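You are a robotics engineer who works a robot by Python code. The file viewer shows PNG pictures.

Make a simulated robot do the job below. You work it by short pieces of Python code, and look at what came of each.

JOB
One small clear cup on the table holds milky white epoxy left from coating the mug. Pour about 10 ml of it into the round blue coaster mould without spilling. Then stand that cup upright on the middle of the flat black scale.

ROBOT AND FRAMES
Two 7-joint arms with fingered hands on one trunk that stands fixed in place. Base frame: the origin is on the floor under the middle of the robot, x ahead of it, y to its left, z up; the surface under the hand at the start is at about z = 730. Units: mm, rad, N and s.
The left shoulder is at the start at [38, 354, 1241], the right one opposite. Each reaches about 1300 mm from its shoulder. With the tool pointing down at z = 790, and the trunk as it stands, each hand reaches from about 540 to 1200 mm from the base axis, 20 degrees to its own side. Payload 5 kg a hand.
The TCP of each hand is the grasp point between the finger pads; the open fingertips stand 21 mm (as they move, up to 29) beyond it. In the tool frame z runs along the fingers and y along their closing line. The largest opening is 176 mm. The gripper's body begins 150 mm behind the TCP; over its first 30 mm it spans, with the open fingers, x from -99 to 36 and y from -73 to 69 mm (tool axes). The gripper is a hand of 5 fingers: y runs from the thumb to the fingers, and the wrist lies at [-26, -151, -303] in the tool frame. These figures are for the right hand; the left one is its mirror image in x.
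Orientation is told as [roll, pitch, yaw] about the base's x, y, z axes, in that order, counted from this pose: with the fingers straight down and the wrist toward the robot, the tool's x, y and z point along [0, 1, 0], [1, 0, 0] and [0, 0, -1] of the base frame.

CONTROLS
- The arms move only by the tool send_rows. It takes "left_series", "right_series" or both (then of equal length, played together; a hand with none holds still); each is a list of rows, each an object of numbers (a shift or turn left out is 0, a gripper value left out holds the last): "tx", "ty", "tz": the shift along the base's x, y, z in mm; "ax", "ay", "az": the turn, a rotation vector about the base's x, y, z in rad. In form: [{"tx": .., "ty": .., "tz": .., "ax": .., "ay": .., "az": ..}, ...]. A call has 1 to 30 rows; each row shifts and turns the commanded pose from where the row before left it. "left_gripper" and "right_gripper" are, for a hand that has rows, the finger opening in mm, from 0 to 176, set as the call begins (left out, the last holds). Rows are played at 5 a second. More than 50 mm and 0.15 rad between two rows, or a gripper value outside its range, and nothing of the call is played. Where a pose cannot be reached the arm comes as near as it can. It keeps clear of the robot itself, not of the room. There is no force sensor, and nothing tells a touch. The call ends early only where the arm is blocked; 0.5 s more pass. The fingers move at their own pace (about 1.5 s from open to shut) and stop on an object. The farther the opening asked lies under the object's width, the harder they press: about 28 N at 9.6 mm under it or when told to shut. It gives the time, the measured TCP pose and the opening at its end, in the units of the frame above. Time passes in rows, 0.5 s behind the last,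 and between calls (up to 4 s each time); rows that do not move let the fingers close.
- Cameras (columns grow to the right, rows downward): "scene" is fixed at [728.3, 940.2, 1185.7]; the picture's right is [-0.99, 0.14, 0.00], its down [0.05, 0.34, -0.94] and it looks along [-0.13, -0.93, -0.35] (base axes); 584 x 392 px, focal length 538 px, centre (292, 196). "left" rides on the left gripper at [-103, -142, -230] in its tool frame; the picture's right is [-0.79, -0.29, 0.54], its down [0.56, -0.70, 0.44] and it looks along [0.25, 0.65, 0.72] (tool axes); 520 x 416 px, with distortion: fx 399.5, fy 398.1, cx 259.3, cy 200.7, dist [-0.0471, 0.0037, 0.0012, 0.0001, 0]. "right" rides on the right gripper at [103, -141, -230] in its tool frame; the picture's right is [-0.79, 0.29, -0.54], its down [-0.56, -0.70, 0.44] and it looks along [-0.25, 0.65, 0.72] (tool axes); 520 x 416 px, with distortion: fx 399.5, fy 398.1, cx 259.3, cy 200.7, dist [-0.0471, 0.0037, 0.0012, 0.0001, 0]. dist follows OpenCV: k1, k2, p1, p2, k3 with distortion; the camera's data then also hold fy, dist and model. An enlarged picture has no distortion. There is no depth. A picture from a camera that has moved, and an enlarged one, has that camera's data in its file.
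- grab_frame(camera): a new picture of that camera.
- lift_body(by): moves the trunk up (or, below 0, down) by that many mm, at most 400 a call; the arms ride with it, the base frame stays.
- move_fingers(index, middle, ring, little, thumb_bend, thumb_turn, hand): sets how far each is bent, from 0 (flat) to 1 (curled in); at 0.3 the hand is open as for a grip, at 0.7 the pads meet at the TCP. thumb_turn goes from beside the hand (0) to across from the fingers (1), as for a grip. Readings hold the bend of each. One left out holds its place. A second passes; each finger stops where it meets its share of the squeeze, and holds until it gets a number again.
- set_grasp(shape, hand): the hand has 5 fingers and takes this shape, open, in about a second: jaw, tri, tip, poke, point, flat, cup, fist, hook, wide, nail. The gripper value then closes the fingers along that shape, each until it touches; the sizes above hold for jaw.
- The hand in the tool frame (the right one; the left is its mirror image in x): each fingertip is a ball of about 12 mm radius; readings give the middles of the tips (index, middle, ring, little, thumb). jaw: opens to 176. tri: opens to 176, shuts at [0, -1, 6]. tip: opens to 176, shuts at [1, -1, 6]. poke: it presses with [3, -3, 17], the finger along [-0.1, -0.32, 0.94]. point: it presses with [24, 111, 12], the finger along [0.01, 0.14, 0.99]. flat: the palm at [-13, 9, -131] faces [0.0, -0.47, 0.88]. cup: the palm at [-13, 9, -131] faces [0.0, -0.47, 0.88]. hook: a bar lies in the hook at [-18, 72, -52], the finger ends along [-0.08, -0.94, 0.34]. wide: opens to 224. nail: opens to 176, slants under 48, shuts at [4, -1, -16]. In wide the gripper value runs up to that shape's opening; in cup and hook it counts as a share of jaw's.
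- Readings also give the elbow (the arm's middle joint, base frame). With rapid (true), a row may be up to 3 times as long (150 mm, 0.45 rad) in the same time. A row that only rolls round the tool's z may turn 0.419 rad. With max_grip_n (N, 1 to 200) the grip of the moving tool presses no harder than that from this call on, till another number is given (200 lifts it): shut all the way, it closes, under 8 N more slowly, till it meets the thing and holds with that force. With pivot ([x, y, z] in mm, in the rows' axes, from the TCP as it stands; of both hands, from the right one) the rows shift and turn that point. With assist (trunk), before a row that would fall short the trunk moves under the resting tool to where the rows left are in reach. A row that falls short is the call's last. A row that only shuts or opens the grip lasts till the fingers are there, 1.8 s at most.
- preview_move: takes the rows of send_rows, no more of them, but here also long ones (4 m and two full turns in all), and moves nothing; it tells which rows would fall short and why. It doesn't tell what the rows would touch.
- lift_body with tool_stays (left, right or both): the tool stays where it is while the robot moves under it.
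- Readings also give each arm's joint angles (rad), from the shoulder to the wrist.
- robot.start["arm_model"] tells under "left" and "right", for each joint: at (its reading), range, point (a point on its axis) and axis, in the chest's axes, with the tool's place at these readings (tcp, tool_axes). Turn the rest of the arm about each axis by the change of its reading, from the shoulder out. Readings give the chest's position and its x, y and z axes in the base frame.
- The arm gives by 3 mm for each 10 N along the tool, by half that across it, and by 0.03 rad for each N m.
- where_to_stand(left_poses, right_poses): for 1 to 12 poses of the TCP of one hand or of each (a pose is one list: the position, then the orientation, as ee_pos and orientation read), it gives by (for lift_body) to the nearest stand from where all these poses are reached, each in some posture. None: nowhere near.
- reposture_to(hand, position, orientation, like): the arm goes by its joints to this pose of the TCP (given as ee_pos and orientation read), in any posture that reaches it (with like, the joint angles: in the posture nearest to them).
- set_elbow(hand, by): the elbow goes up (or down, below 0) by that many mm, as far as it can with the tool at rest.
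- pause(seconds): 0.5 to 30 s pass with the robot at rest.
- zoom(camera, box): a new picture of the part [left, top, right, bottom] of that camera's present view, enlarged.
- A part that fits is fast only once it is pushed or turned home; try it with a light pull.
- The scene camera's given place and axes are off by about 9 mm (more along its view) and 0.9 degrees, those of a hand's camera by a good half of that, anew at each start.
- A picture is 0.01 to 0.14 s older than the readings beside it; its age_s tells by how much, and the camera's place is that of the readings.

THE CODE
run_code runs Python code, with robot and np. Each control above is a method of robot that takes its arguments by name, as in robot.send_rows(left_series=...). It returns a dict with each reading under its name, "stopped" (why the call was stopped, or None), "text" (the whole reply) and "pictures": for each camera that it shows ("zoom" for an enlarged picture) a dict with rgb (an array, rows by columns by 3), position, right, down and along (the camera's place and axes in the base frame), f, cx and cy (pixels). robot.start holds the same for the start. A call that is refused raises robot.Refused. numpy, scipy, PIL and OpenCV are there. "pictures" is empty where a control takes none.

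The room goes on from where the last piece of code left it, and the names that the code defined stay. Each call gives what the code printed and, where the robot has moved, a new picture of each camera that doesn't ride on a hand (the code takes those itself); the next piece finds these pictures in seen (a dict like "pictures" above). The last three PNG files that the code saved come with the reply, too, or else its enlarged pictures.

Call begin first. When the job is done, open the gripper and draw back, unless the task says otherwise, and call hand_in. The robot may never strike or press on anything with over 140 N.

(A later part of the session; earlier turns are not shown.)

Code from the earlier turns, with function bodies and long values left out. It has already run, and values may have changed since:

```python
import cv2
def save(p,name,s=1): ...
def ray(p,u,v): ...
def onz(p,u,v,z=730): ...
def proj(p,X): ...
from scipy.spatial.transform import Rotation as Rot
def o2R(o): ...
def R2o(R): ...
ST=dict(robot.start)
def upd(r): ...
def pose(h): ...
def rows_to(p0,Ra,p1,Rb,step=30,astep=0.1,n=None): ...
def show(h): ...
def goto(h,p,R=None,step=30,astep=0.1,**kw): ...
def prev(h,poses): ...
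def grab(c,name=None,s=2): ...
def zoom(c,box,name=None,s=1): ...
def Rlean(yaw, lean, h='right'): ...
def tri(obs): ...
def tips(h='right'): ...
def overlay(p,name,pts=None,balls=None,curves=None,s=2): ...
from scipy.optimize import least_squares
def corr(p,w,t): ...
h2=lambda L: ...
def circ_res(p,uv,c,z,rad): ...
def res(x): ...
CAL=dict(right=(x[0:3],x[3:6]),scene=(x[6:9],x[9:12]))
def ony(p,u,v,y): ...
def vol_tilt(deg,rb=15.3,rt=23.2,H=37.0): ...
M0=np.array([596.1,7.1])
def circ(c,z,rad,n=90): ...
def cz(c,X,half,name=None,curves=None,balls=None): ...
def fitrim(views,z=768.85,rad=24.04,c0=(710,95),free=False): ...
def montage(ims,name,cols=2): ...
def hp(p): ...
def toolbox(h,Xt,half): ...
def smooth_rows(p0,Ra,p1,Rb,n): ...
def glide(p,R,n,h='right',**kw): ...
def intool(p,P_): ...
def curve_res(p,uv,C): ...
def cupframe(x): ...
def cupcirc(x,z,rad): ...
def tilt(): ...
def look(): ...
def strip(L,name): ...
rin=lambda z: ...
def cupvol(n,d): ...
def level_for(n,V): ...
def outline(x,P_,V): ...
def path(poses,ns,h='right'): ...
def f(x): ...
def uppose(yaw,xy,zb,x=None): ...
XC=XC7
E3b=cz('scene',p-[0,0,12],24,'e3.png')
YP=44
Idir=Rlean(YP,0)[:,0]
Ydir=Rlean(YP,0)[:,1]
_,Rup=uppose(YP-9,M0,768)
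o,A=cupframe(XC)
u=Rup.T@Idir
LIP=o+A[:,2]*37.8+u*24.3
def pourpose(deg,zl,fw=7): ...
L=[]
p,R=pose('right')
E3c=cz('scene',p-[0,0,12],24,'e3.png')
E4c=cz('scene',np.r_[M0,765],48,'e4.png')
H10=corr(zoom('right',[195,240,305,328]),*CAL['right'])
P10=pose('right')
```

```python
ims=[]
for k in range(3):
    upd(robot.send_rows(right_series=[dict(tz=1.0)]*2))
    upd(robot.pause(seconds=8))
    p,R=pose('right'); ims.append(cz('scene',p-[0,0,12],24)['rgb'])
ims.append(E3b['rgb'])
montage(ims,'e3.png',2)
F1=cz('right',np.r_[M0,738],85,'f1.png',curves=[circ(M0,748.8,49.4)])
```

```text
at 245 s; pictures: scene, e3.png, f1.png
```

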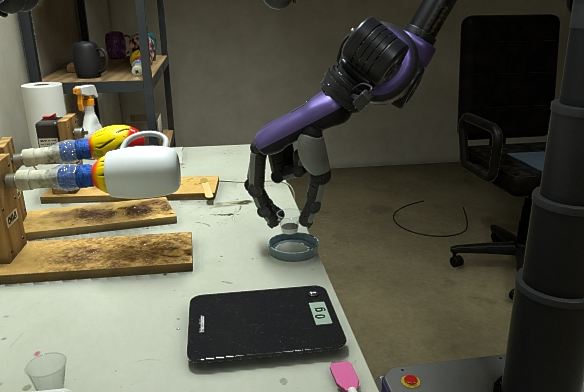

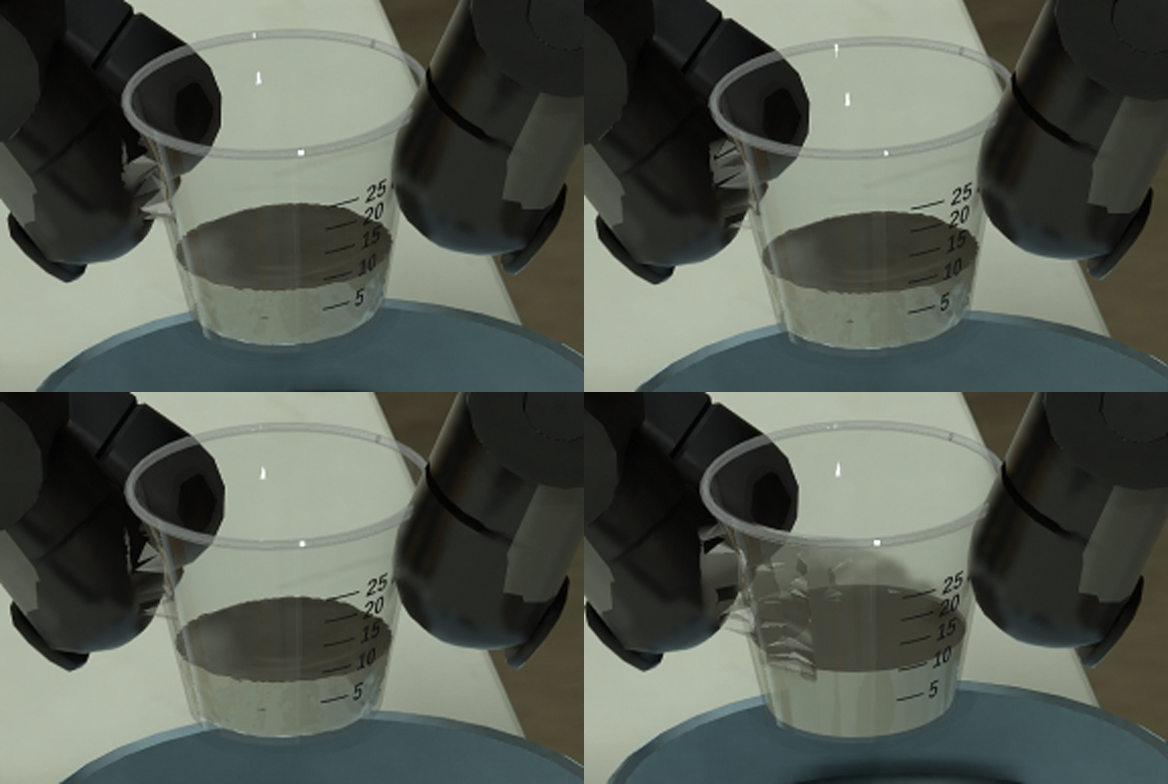

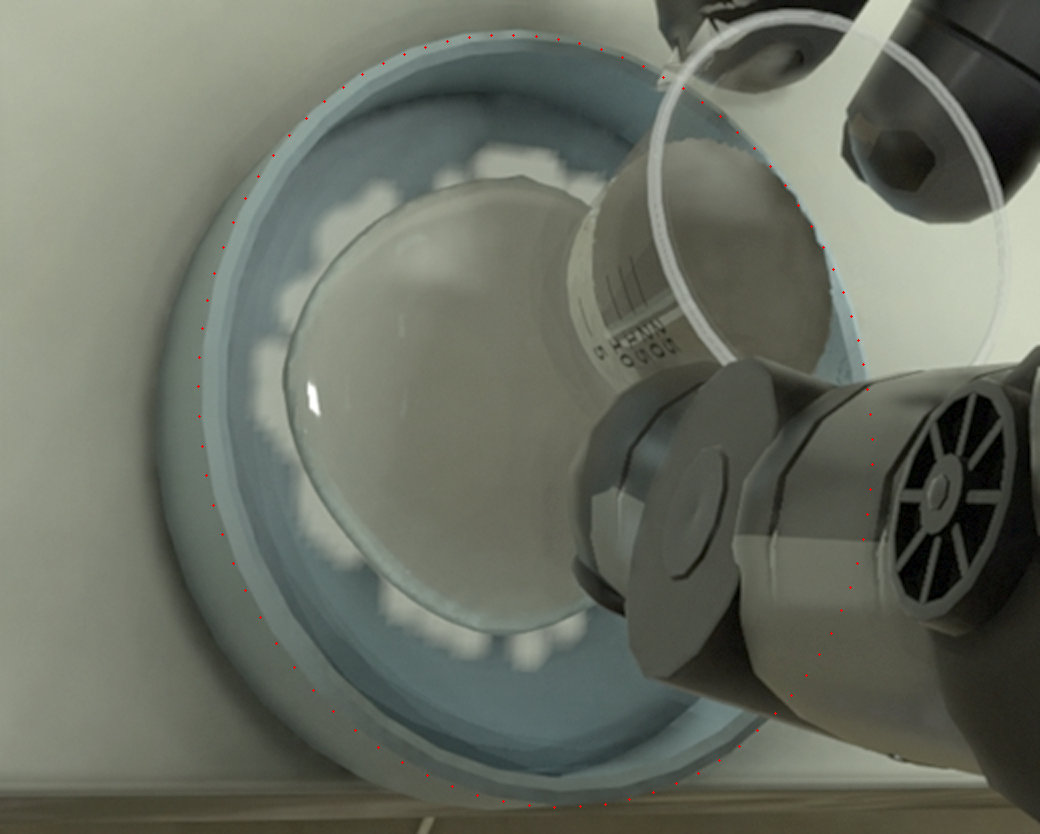

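```python
H11=corr(zoom('right',[195,240,305,328]),*CAL['right']); P11=pose('right')
glide(*uppose(35,[625,50],795),20); print(tilt())
K1=corr(grab('right','k1.png'),*CAL['right'])
K2=cz('scene',np.array([675,260,750.]),92); save(K2,'k2.png',2)
K3=cz('right',np.array([675,260,750.]),150); save(K3,'k3.png',2)
```

```text
right pos [622.7, 50.3, 826.4] ori [-0.02, 0.004, 0.608] gap 33.6 q [0.679, 0.321, -1.192, 1.847, 0.33, -1.271, 0.668] elbow [336.4, -479.1, 1065.4]
(np.float64(0.630202188396505), array([608.062,  67.313, 833.917]))
Traceback (most recent call last):
  File "code34", line 6, in <module>
    K3=cz('right',np.array([675,260,750.]),150); save(K3,'k3.png',2)
  File "code10", line 9, in cz
    z=zoom(c,[uv[0]-half,uv[1]-half*a,uv[0]+half,uv[1]+half*a])
  File "code3", line 38, in zoom
    p=robot.zoom(camera=c,box=[float(b) for b in box])['pictures']['zoom']
      ~~~~~~~~~~^^^^^^^^^^^^^^^^^^^^^^^^^^^^^^^^^^^^^^
Refused: -19.309001737209755 is not a number from 0 to 416
at 250 s; pictures: scene, k1.png, k2.png
```

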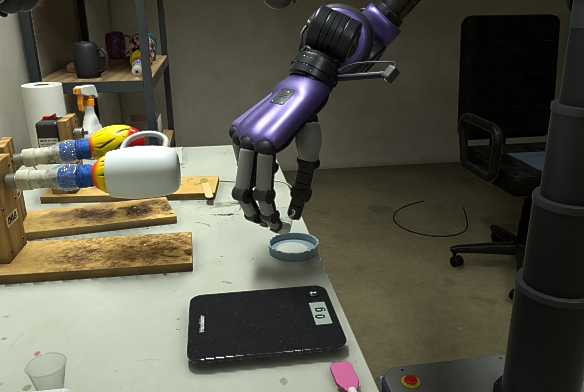

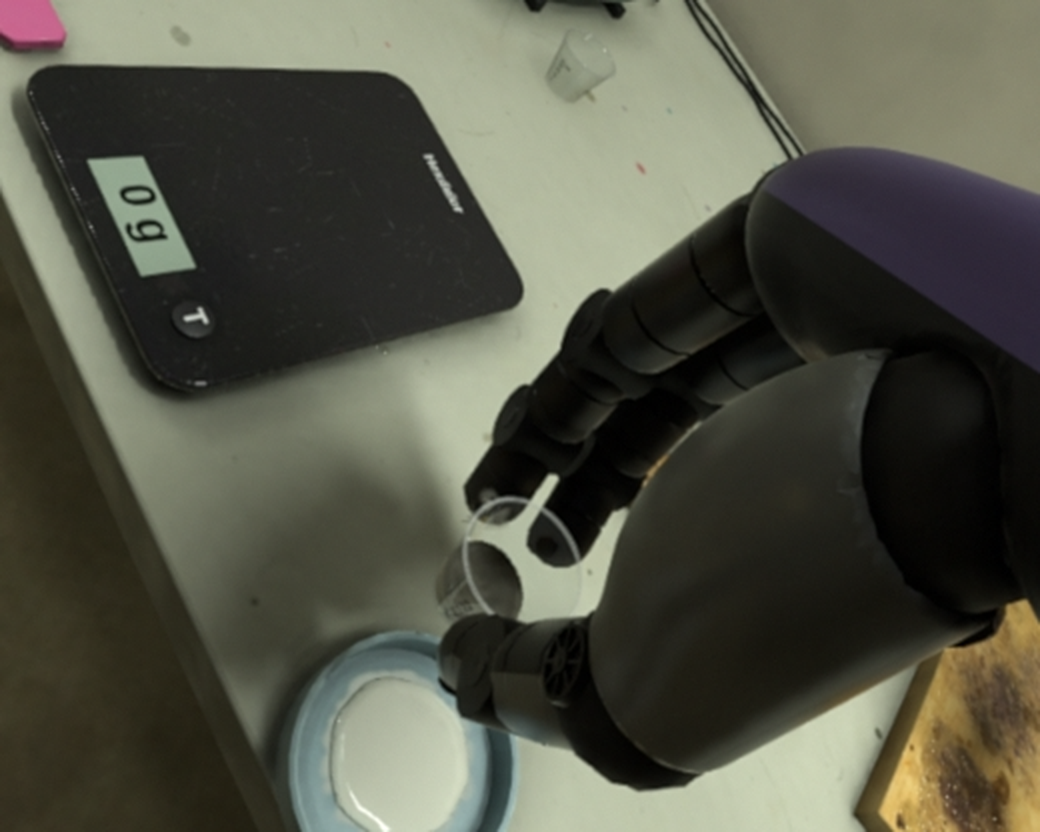

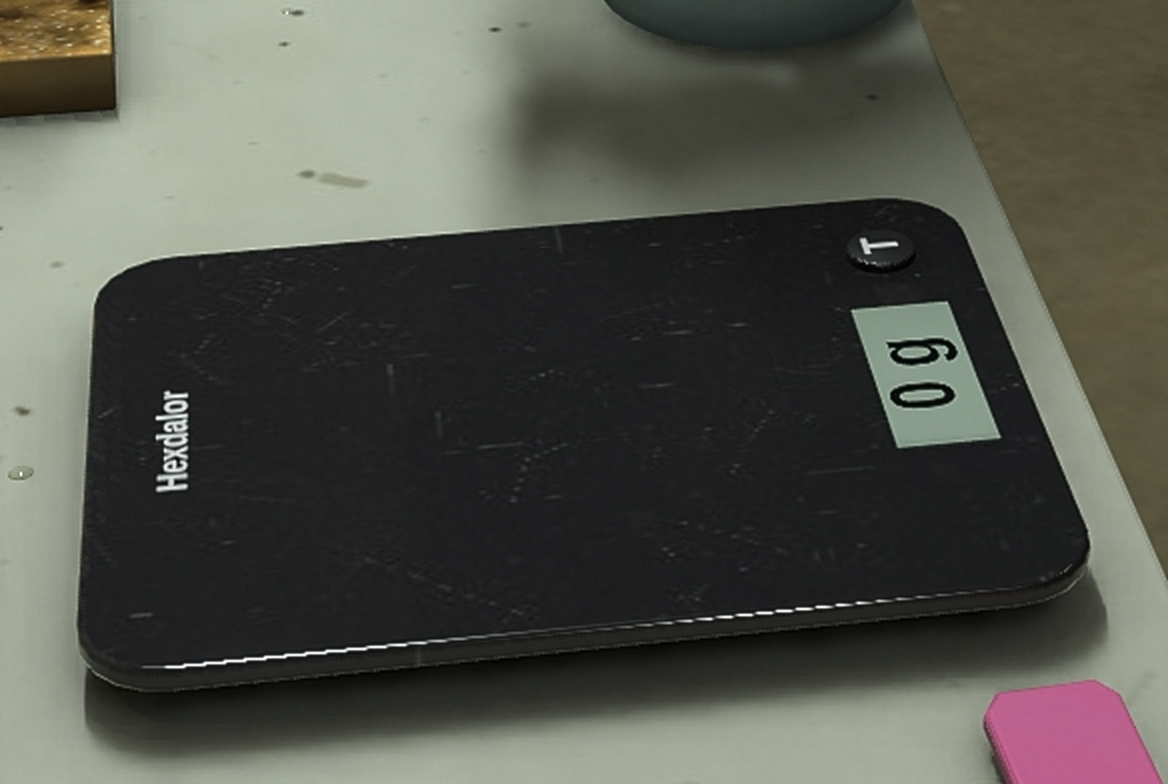

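```python
pairs=[((87,159),(1001,437)),((142,156),(897,448)),((196,268),(851,310)),((141,277),(948,301)),((428,156),(172,490)),((459,211),(175,393))]
Xs=[]
for a,b in pairs:
    X,e=tri([(K1,*h2(a)),(K2,*h2(b))]); Xs.append(X); print(X,e)
zs=np.mean([X[2] for X in Xs]); print('top',zs)
def line(p,pts): 
    Q=np.array([onz(p,*h2(q),zs)[:2] for q in pts]); return Q
for nm,p,E in [('hand',K1,dict(far=[(80,65),(370,71)],xp=[(420,100),(515,268)],near=[(490,313),(230,380)],xm=[(138,345),(38,115)])),
               ('scene',K2,dict(far=[(200,665),(1000,590)],xp=[(81,610),(93,320)],near=[(190,256),(850,200)],xm=[(970,240),(1082,520)]))]:
    Ls={k:line(p,v) for k,v in E.items()}
    def inter(a,b):
        t=np.linalg.solve(np.stack([a[1]-a[0],-(b[1]-b[0])],1),b[0]-a[0]); return a[0]+t[0]*(a[1]-a[0])
    Cn=np.array([inter(Ls[a],Ls[b]) for a,b in [('far','xp'),('xp','near'),('near','xm'),('xm','far')]]); print(nm,Cn,Cn.mean(0))
H12=corr(zoom('right',[195,240,305,328],'h12.png',2),*CAL['right']); P12=pose('right')
p,R=pose('right'); E12=cz('scene',p-[0,0,12],24,'e12.png')
```

```text
[582.43 294.24 750.04] [0.3, 0.3]
[606.886 294.227 749.8  ] [0.4, 0.4]
[606.571 232.396 749.022] [0.4, 0.4]
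[582.013 232.318 748.955] [0.2, 0.2]
[772.33  282.559 750.071] [1.5, 1.5]
[771.848 242.424 749.99 ] [1.3, 1.3]
top 749.6463350878945
hand [[795.041 348.122]
 [790.653 175.313]
 [567.565 176.388]
 [572.103 348.53 ]] [681.341 262.088]
scene [[789.856 348.27 ]
 [791.384 180.163]
 [570.478 180.411]
 [571.47  350.922]] [680.797 264.941]
at 250 s; pictures: h12.png, e12.png
```

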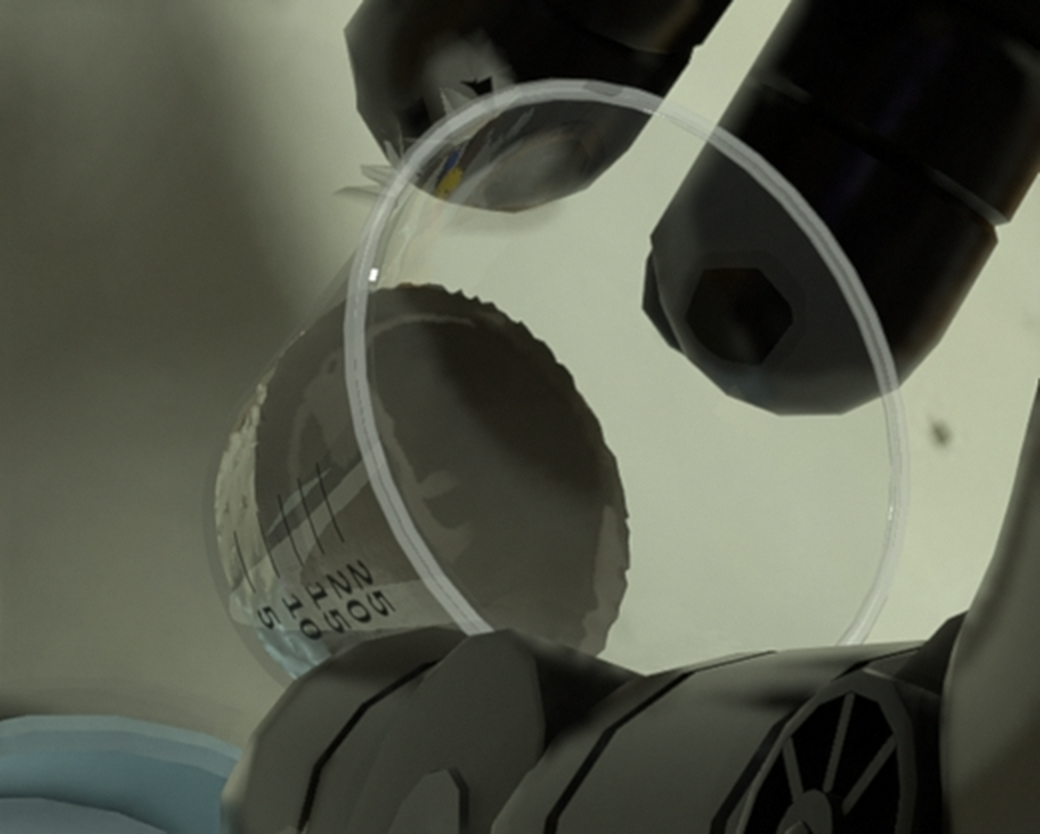

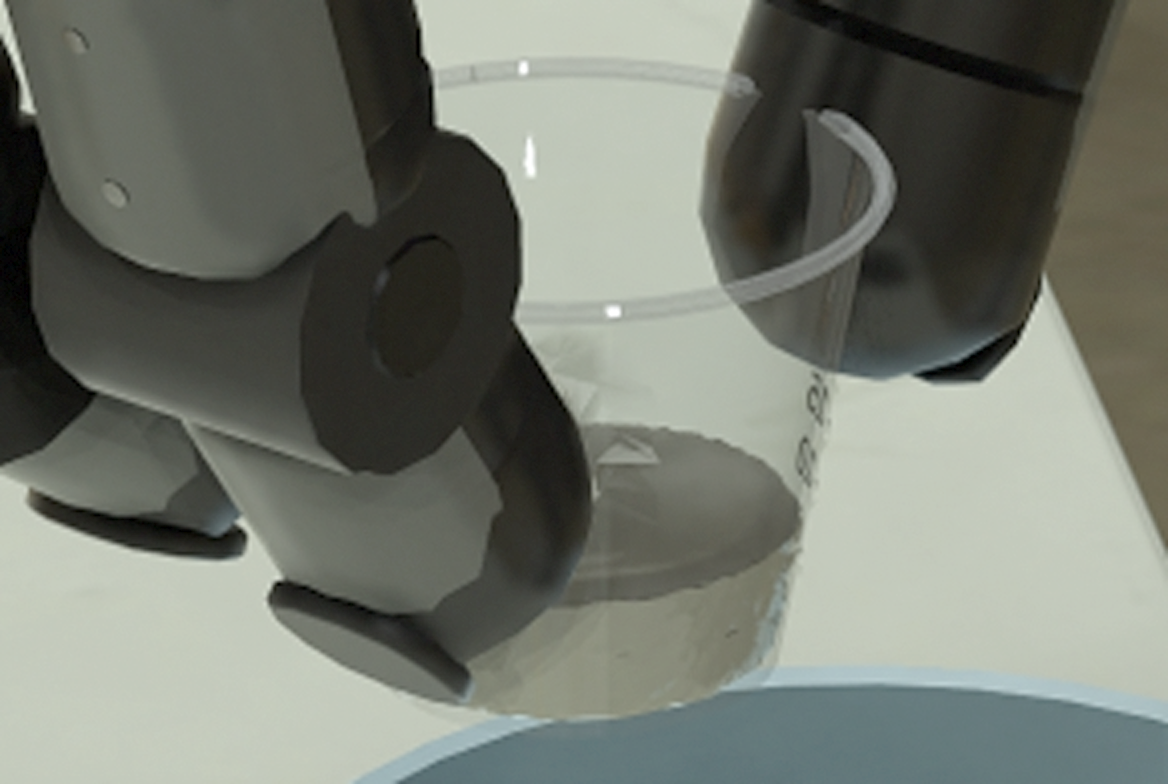

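```python
Ht=intool(H12,P12); Et=intool(E12,P12)
rimuv=h2([(570,89),(490,108),(410,168),(366,260),(355,350),(375,460),(422,560),(468,622),(650,101),(740,154),(820,240),(880,350),(899,480),(884,580),(855,635)])
baseuv=h2([(203,490),(211,560),(238,625),(278,675)])
def f(x): return np.r_[curve_res(Ht,rimuv,cupcirc(x,37.34,24.04)),curve_res(Ht,baseuv,cupcirc(x,0,15.71)),(x[:3]-XC[:3])/3]
so=least_squares(f,XC,x_scale=[1,1,1,.02,.02]); print(so.x,np.degrees(so.x[3:]),np.abs(so.fun).max()); XC=so.x
SC=np.array([681.,263.5])
prev('right',[uppose(0,SC,790),uppose(0,SC,750),uppose(0,SC,880)])
glide(*uppose(0,SC,785),24); print(tilt())
glide(*uppose(0,SC,758),8); print(tilt())
def base():
    p,R=pose('right'); return p+R@XC[:3]
print(base())
p,R=pose('right')
G1=cz('scene',np.r_[SC,770],50,'g1.png',curves=[circ(SC,749.7,15.7),p+cupcirc(XC,37.34,24.04)[::10]@R.T,p+cupcirc(XC,0,15.71)[::10]@R.T])
G2=corr(grab('right'),*CAL['right']); overlay(G2,'g2.png',curves=[circ(SC,749.7,15.7)],pts=[(570.5,179,749.7),(791,179,749.7),(791,349,749.7),(571,349,749.7)])
```

```text
[ 0.049  0.133 31.577 -0.004  0.026] [-0.226  1.507] 0.5470526712028371
every row is in reach
right fingertips at the last pose, as now bent (base frame): [[710.0, 279.0, 903.0], [710.0, 249.0, 904.0], [672.0, 224.0, 1021.0], [670.0, 204.0, 1031.0], [651.0, 264.0, 906.0]]
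right pos [680.9, 264.4, 816.0] ori [-0.035, 0.007, -0.003] gap 34.1 q [0.948, -0.241, -1.484, 1.176, 0.262, -1.475, 1.429] elbow [410.7, -199.3, 1161.2]
(np.float64(0.5281858550347414), array([678.691, 286.843, 823.188]))
right pos [682.5, 264.1, 791.4] ori [-0.021, -0.001, -0.001] gap 32.6 q [0.918, -0.237, -1.492, 1.148, 0.232, -1.426, 1.443] elbow [401.0, -203.4, 1150.2]
(np.float64(0.41552643993370564), array([680.188, 286.436, 798.883]))
[682.664 263.485 759.829]
at 259 s; pictures: scene, g1.png, g2.png
```

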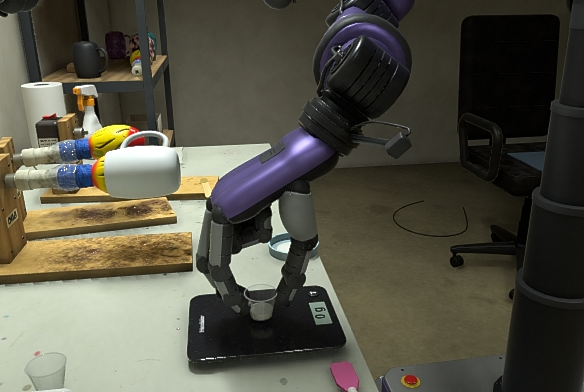

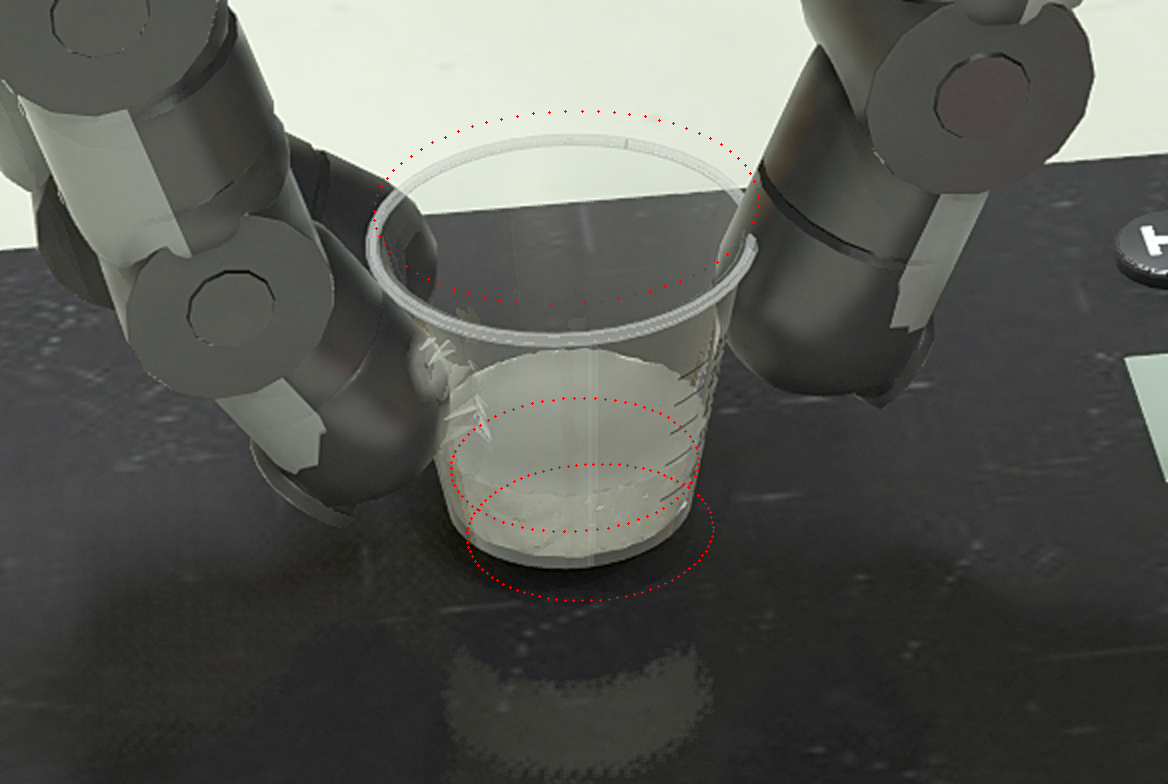

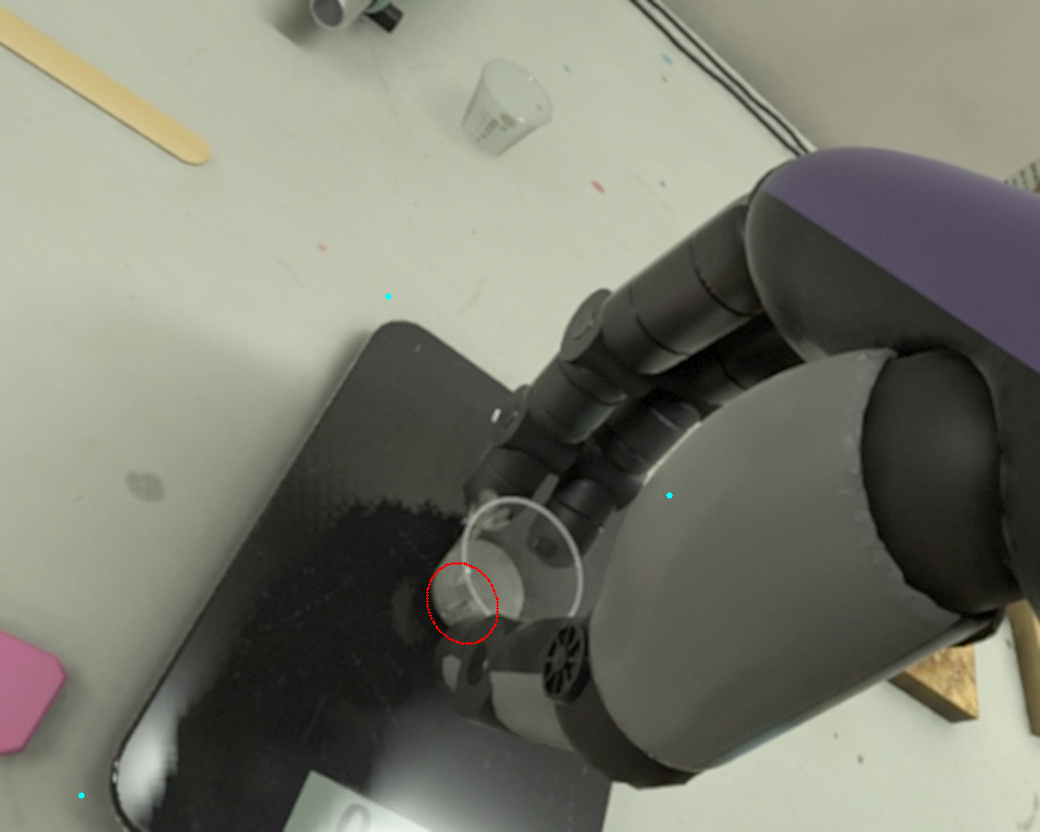

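```python
def sv():
    return zoom('scene',[235,275,340,345])
ims=[sv()['rgb']]
upd(robot.send_rows(right_series=[dict(tz=-1.5,tx=-0.4)]*3)); print(base()); ims.append(sv()['rgb'])
for k in range(2):
    upd(robot.send_rows(right_series=[dict(tz=-0.75)]*2)); print(base()); ims.append(sv()['rgb'])
montage([(255*(i/255.)**0.7).astype(np.uint8) for i in ims],'m.png',2)
```

```text
[681.001 263.286 752.129]
[680.364 263.685 751.329]
[680.164 263.485 751.829]
at 263 s; pictures: scene, m.png
```

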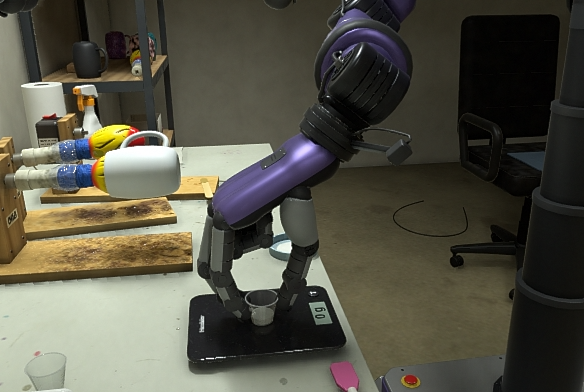

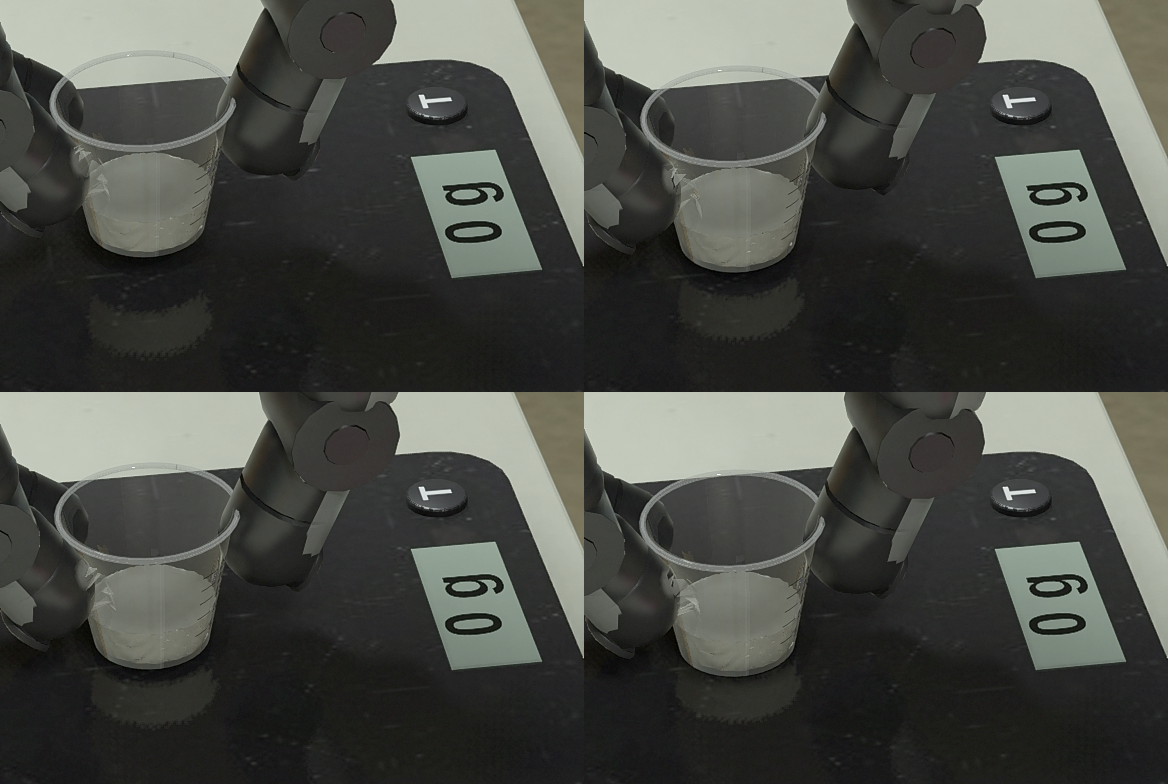

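```python
ims=[zoom('scene',[240,300,300,340])['rgb']]
upd(robot.send_rows(right_series=[dict(tz=-0.5)]*2+[dict(tz=0)]*3)); print(base()); ims.append(zoom('scene',[240,300,300,340])['rgb']); ims.append(sv()['rgb'])
montage([(255*(i/255.)**0.6).astype(np.uint8) for i in ims],'m.png',2)
```

```text
[680.964 263.785 749.929]
at 264 s; pictures: scene, m.png
```

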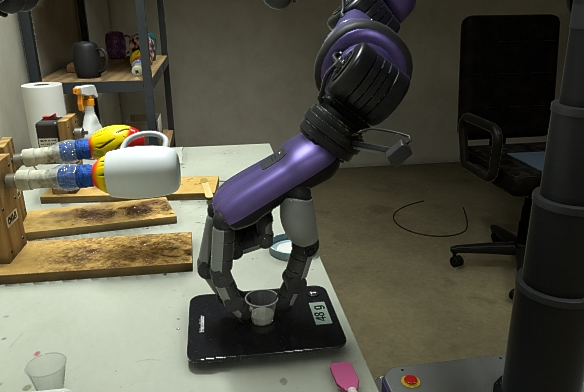

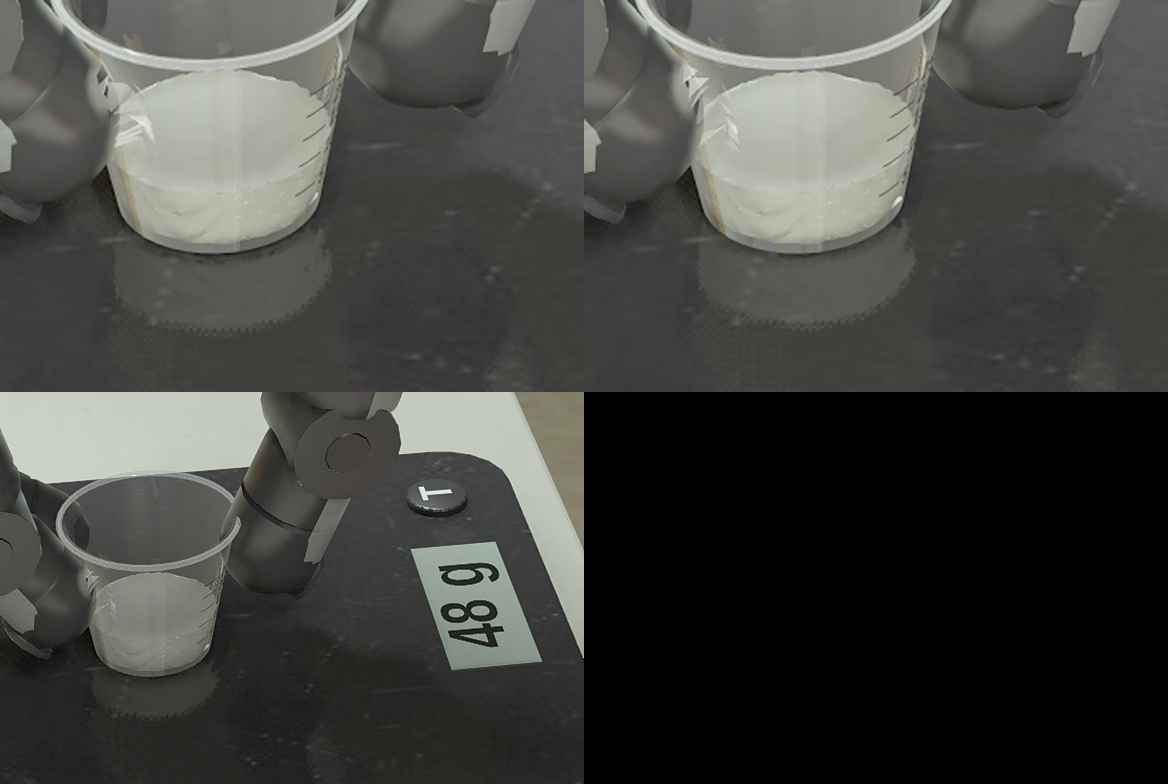

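```python
upd(robot.send_rows(right_series=[dict(tz=0)]*4,right_gripper=48)); show('right'); ims=[sv()['rgb']]
upd(robot.send_rows(right_series=[dict(tz=0)]*5,right_gripper=76)); show('right'); ims.append(sv()['rgb'])
upd(robot.pause(seconds=2)); ims.append(zoom('scene',[205,265,320,342])['rgb']); ims.append(cv2.resize(zoom('right',[170,215,330,343])['rgb'],(584,392)))
montage([(255*(i/255.)**0.7).astype(np.uint8) for i in ims],'m.png',2)
```

```text
right pos [680.8, 264.3, 781.4] ori [-0.021, -0.001, -0.001] gap 47.2 q [0.908, -0.241, -1.497, 1.134, 0.222, -1.412, 1.447] elbow [398.6, -199.4, 1148.9]
right pos [680.8, 264.4, 781.4] ori [-0.021, -0.001, -0.001] gap 72.8 q [0.908, -0.241, -1.497, 1.134, 0.222, -1.412, 1.447] elbow [398.6, -199.4, 1148.9]
at 269 s; pictures: scene, m.png
```

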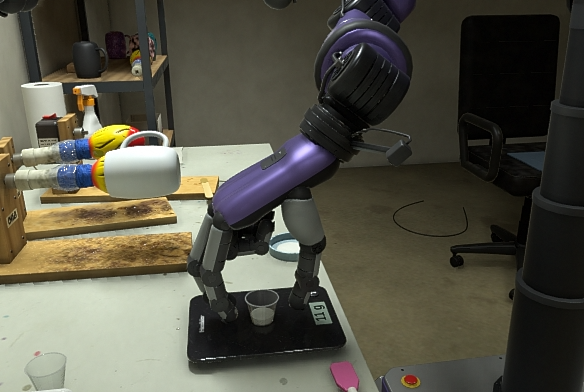

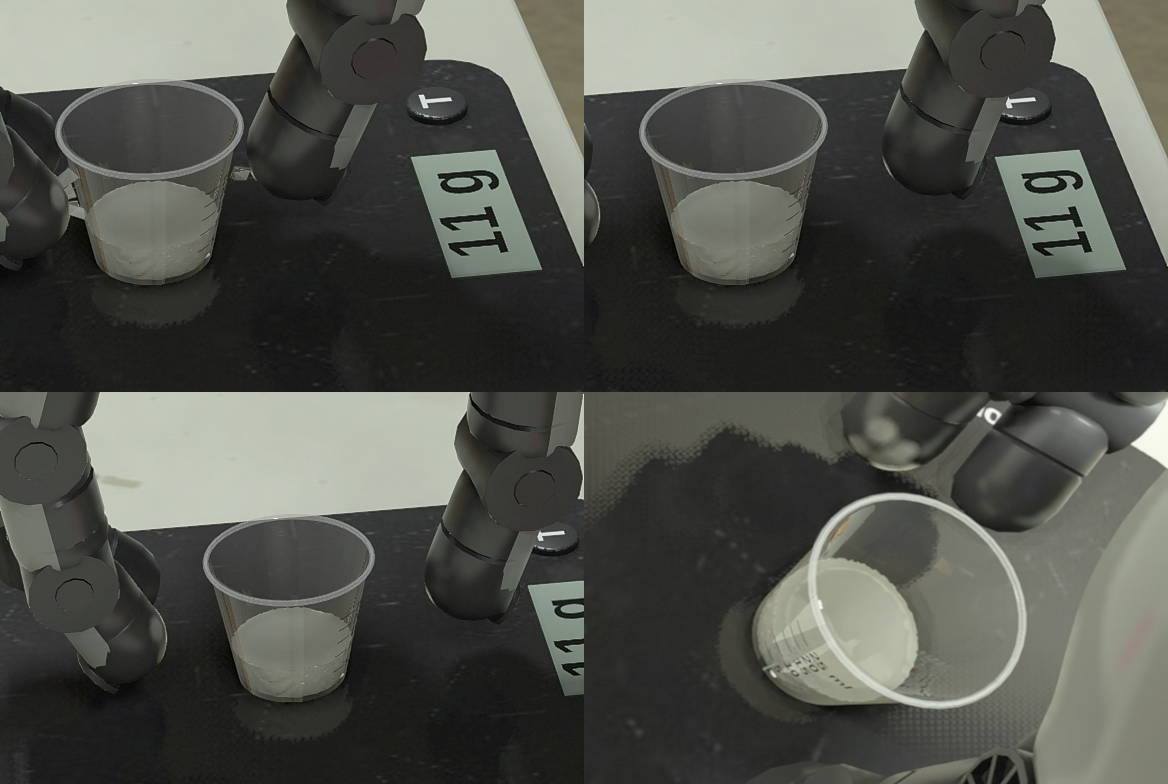

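```python
upd(robot.send_rows(right_series=[dict(tz=5)]*2+[dict(tz=12)]*4+[dict(tz=20)]*4)); show('right')
glide([610,10,990],Rlean(15,0),14)
upd(robot.pause(seconds=3))
Z=zoom('scene',[170,215,370,375],'f1.png',2)
Fr=corr(grab('right','f2.png'),*CAL['right'])
Fm=cz('scene',np.r_[M0,745]+[25,20,0],60); Fc=cz('scene',np.r_[SC,765],40)
montage([Fm['rgb'],Fc['rgb']],'f3.png',2)
```

```text
right pos [679.4, 264.2, 918.1] ori [-0.019, -0.001, -0.001] gap 73.0 q [1.112, -0.209, -1.504, 1.33, 0.428, -1.585, 1.489] elbow [450.6, -217.5, 1226.2]
right pos [611.0, 9.3, 990.5] ori [-0.002, 0.0, 0.262] gap 73.0 q [1.155, 0.4, -1.466, 2.096, 0.552, -1.571, 1.339] elbow [457.6, -516.8, 1251.7]
at 278 s; pictures: scene, f1.png, f2.png, f3.png
```

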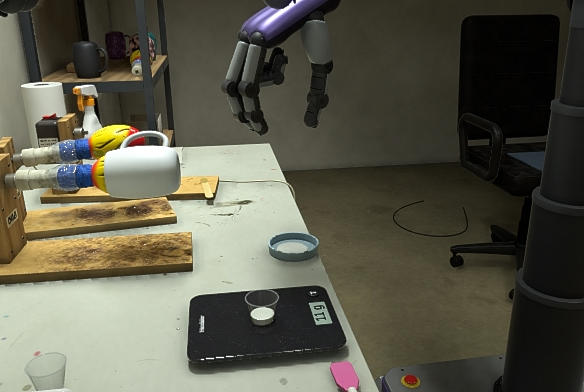

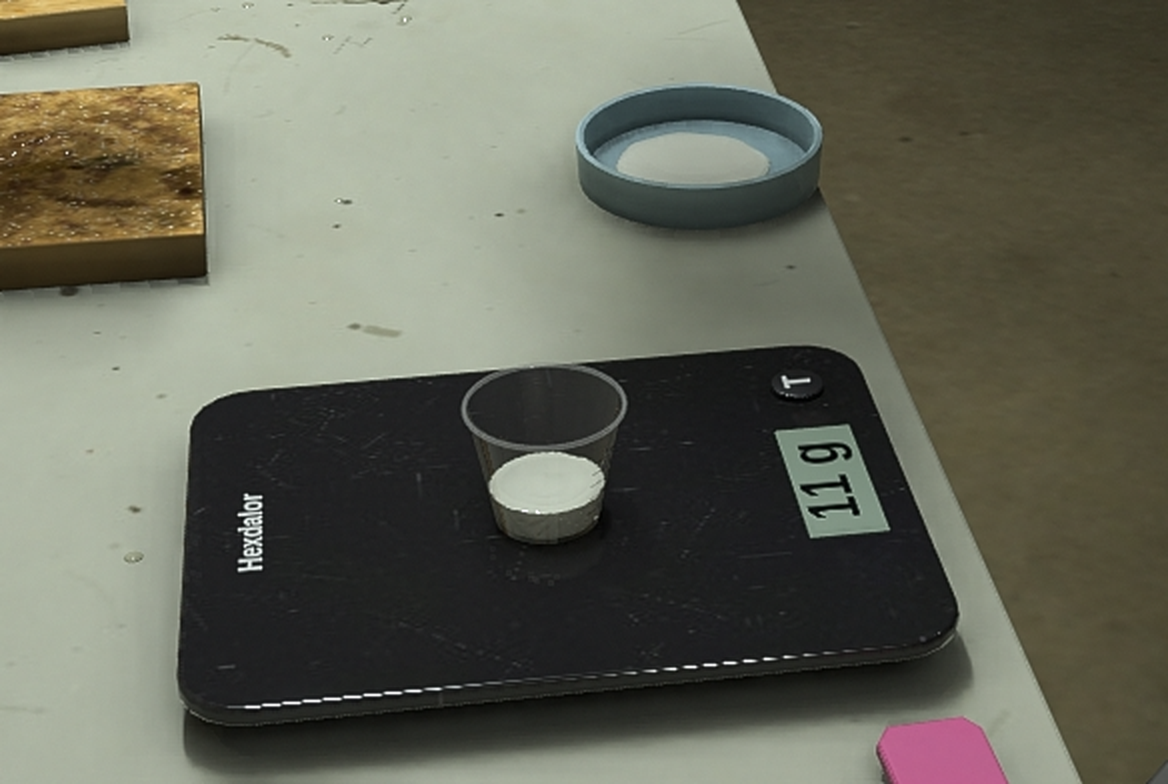

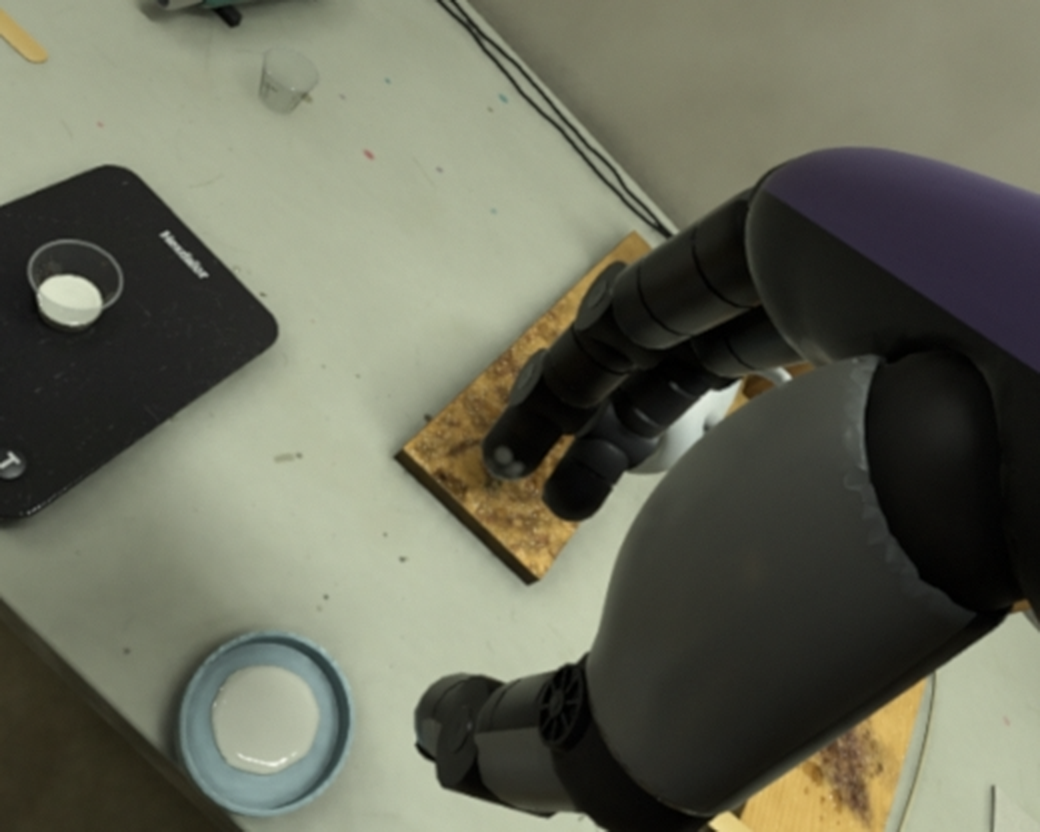

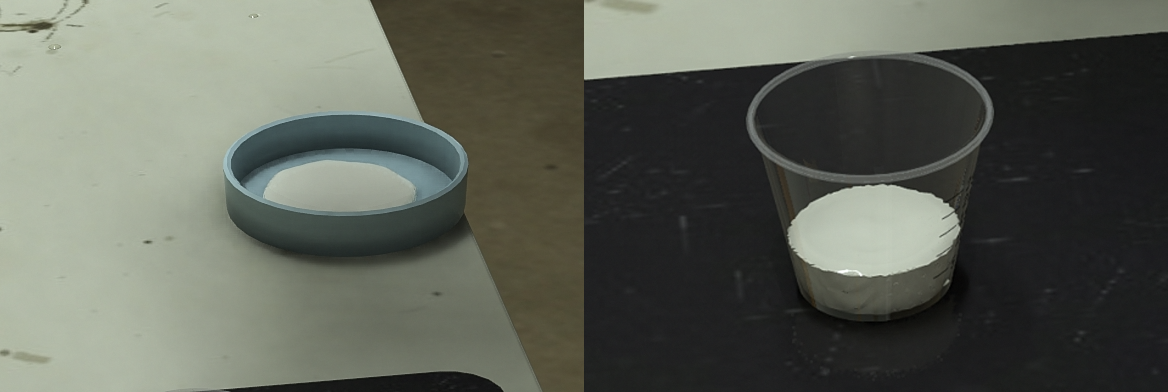

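Request:
hand_in()

```text
Handed in.
```

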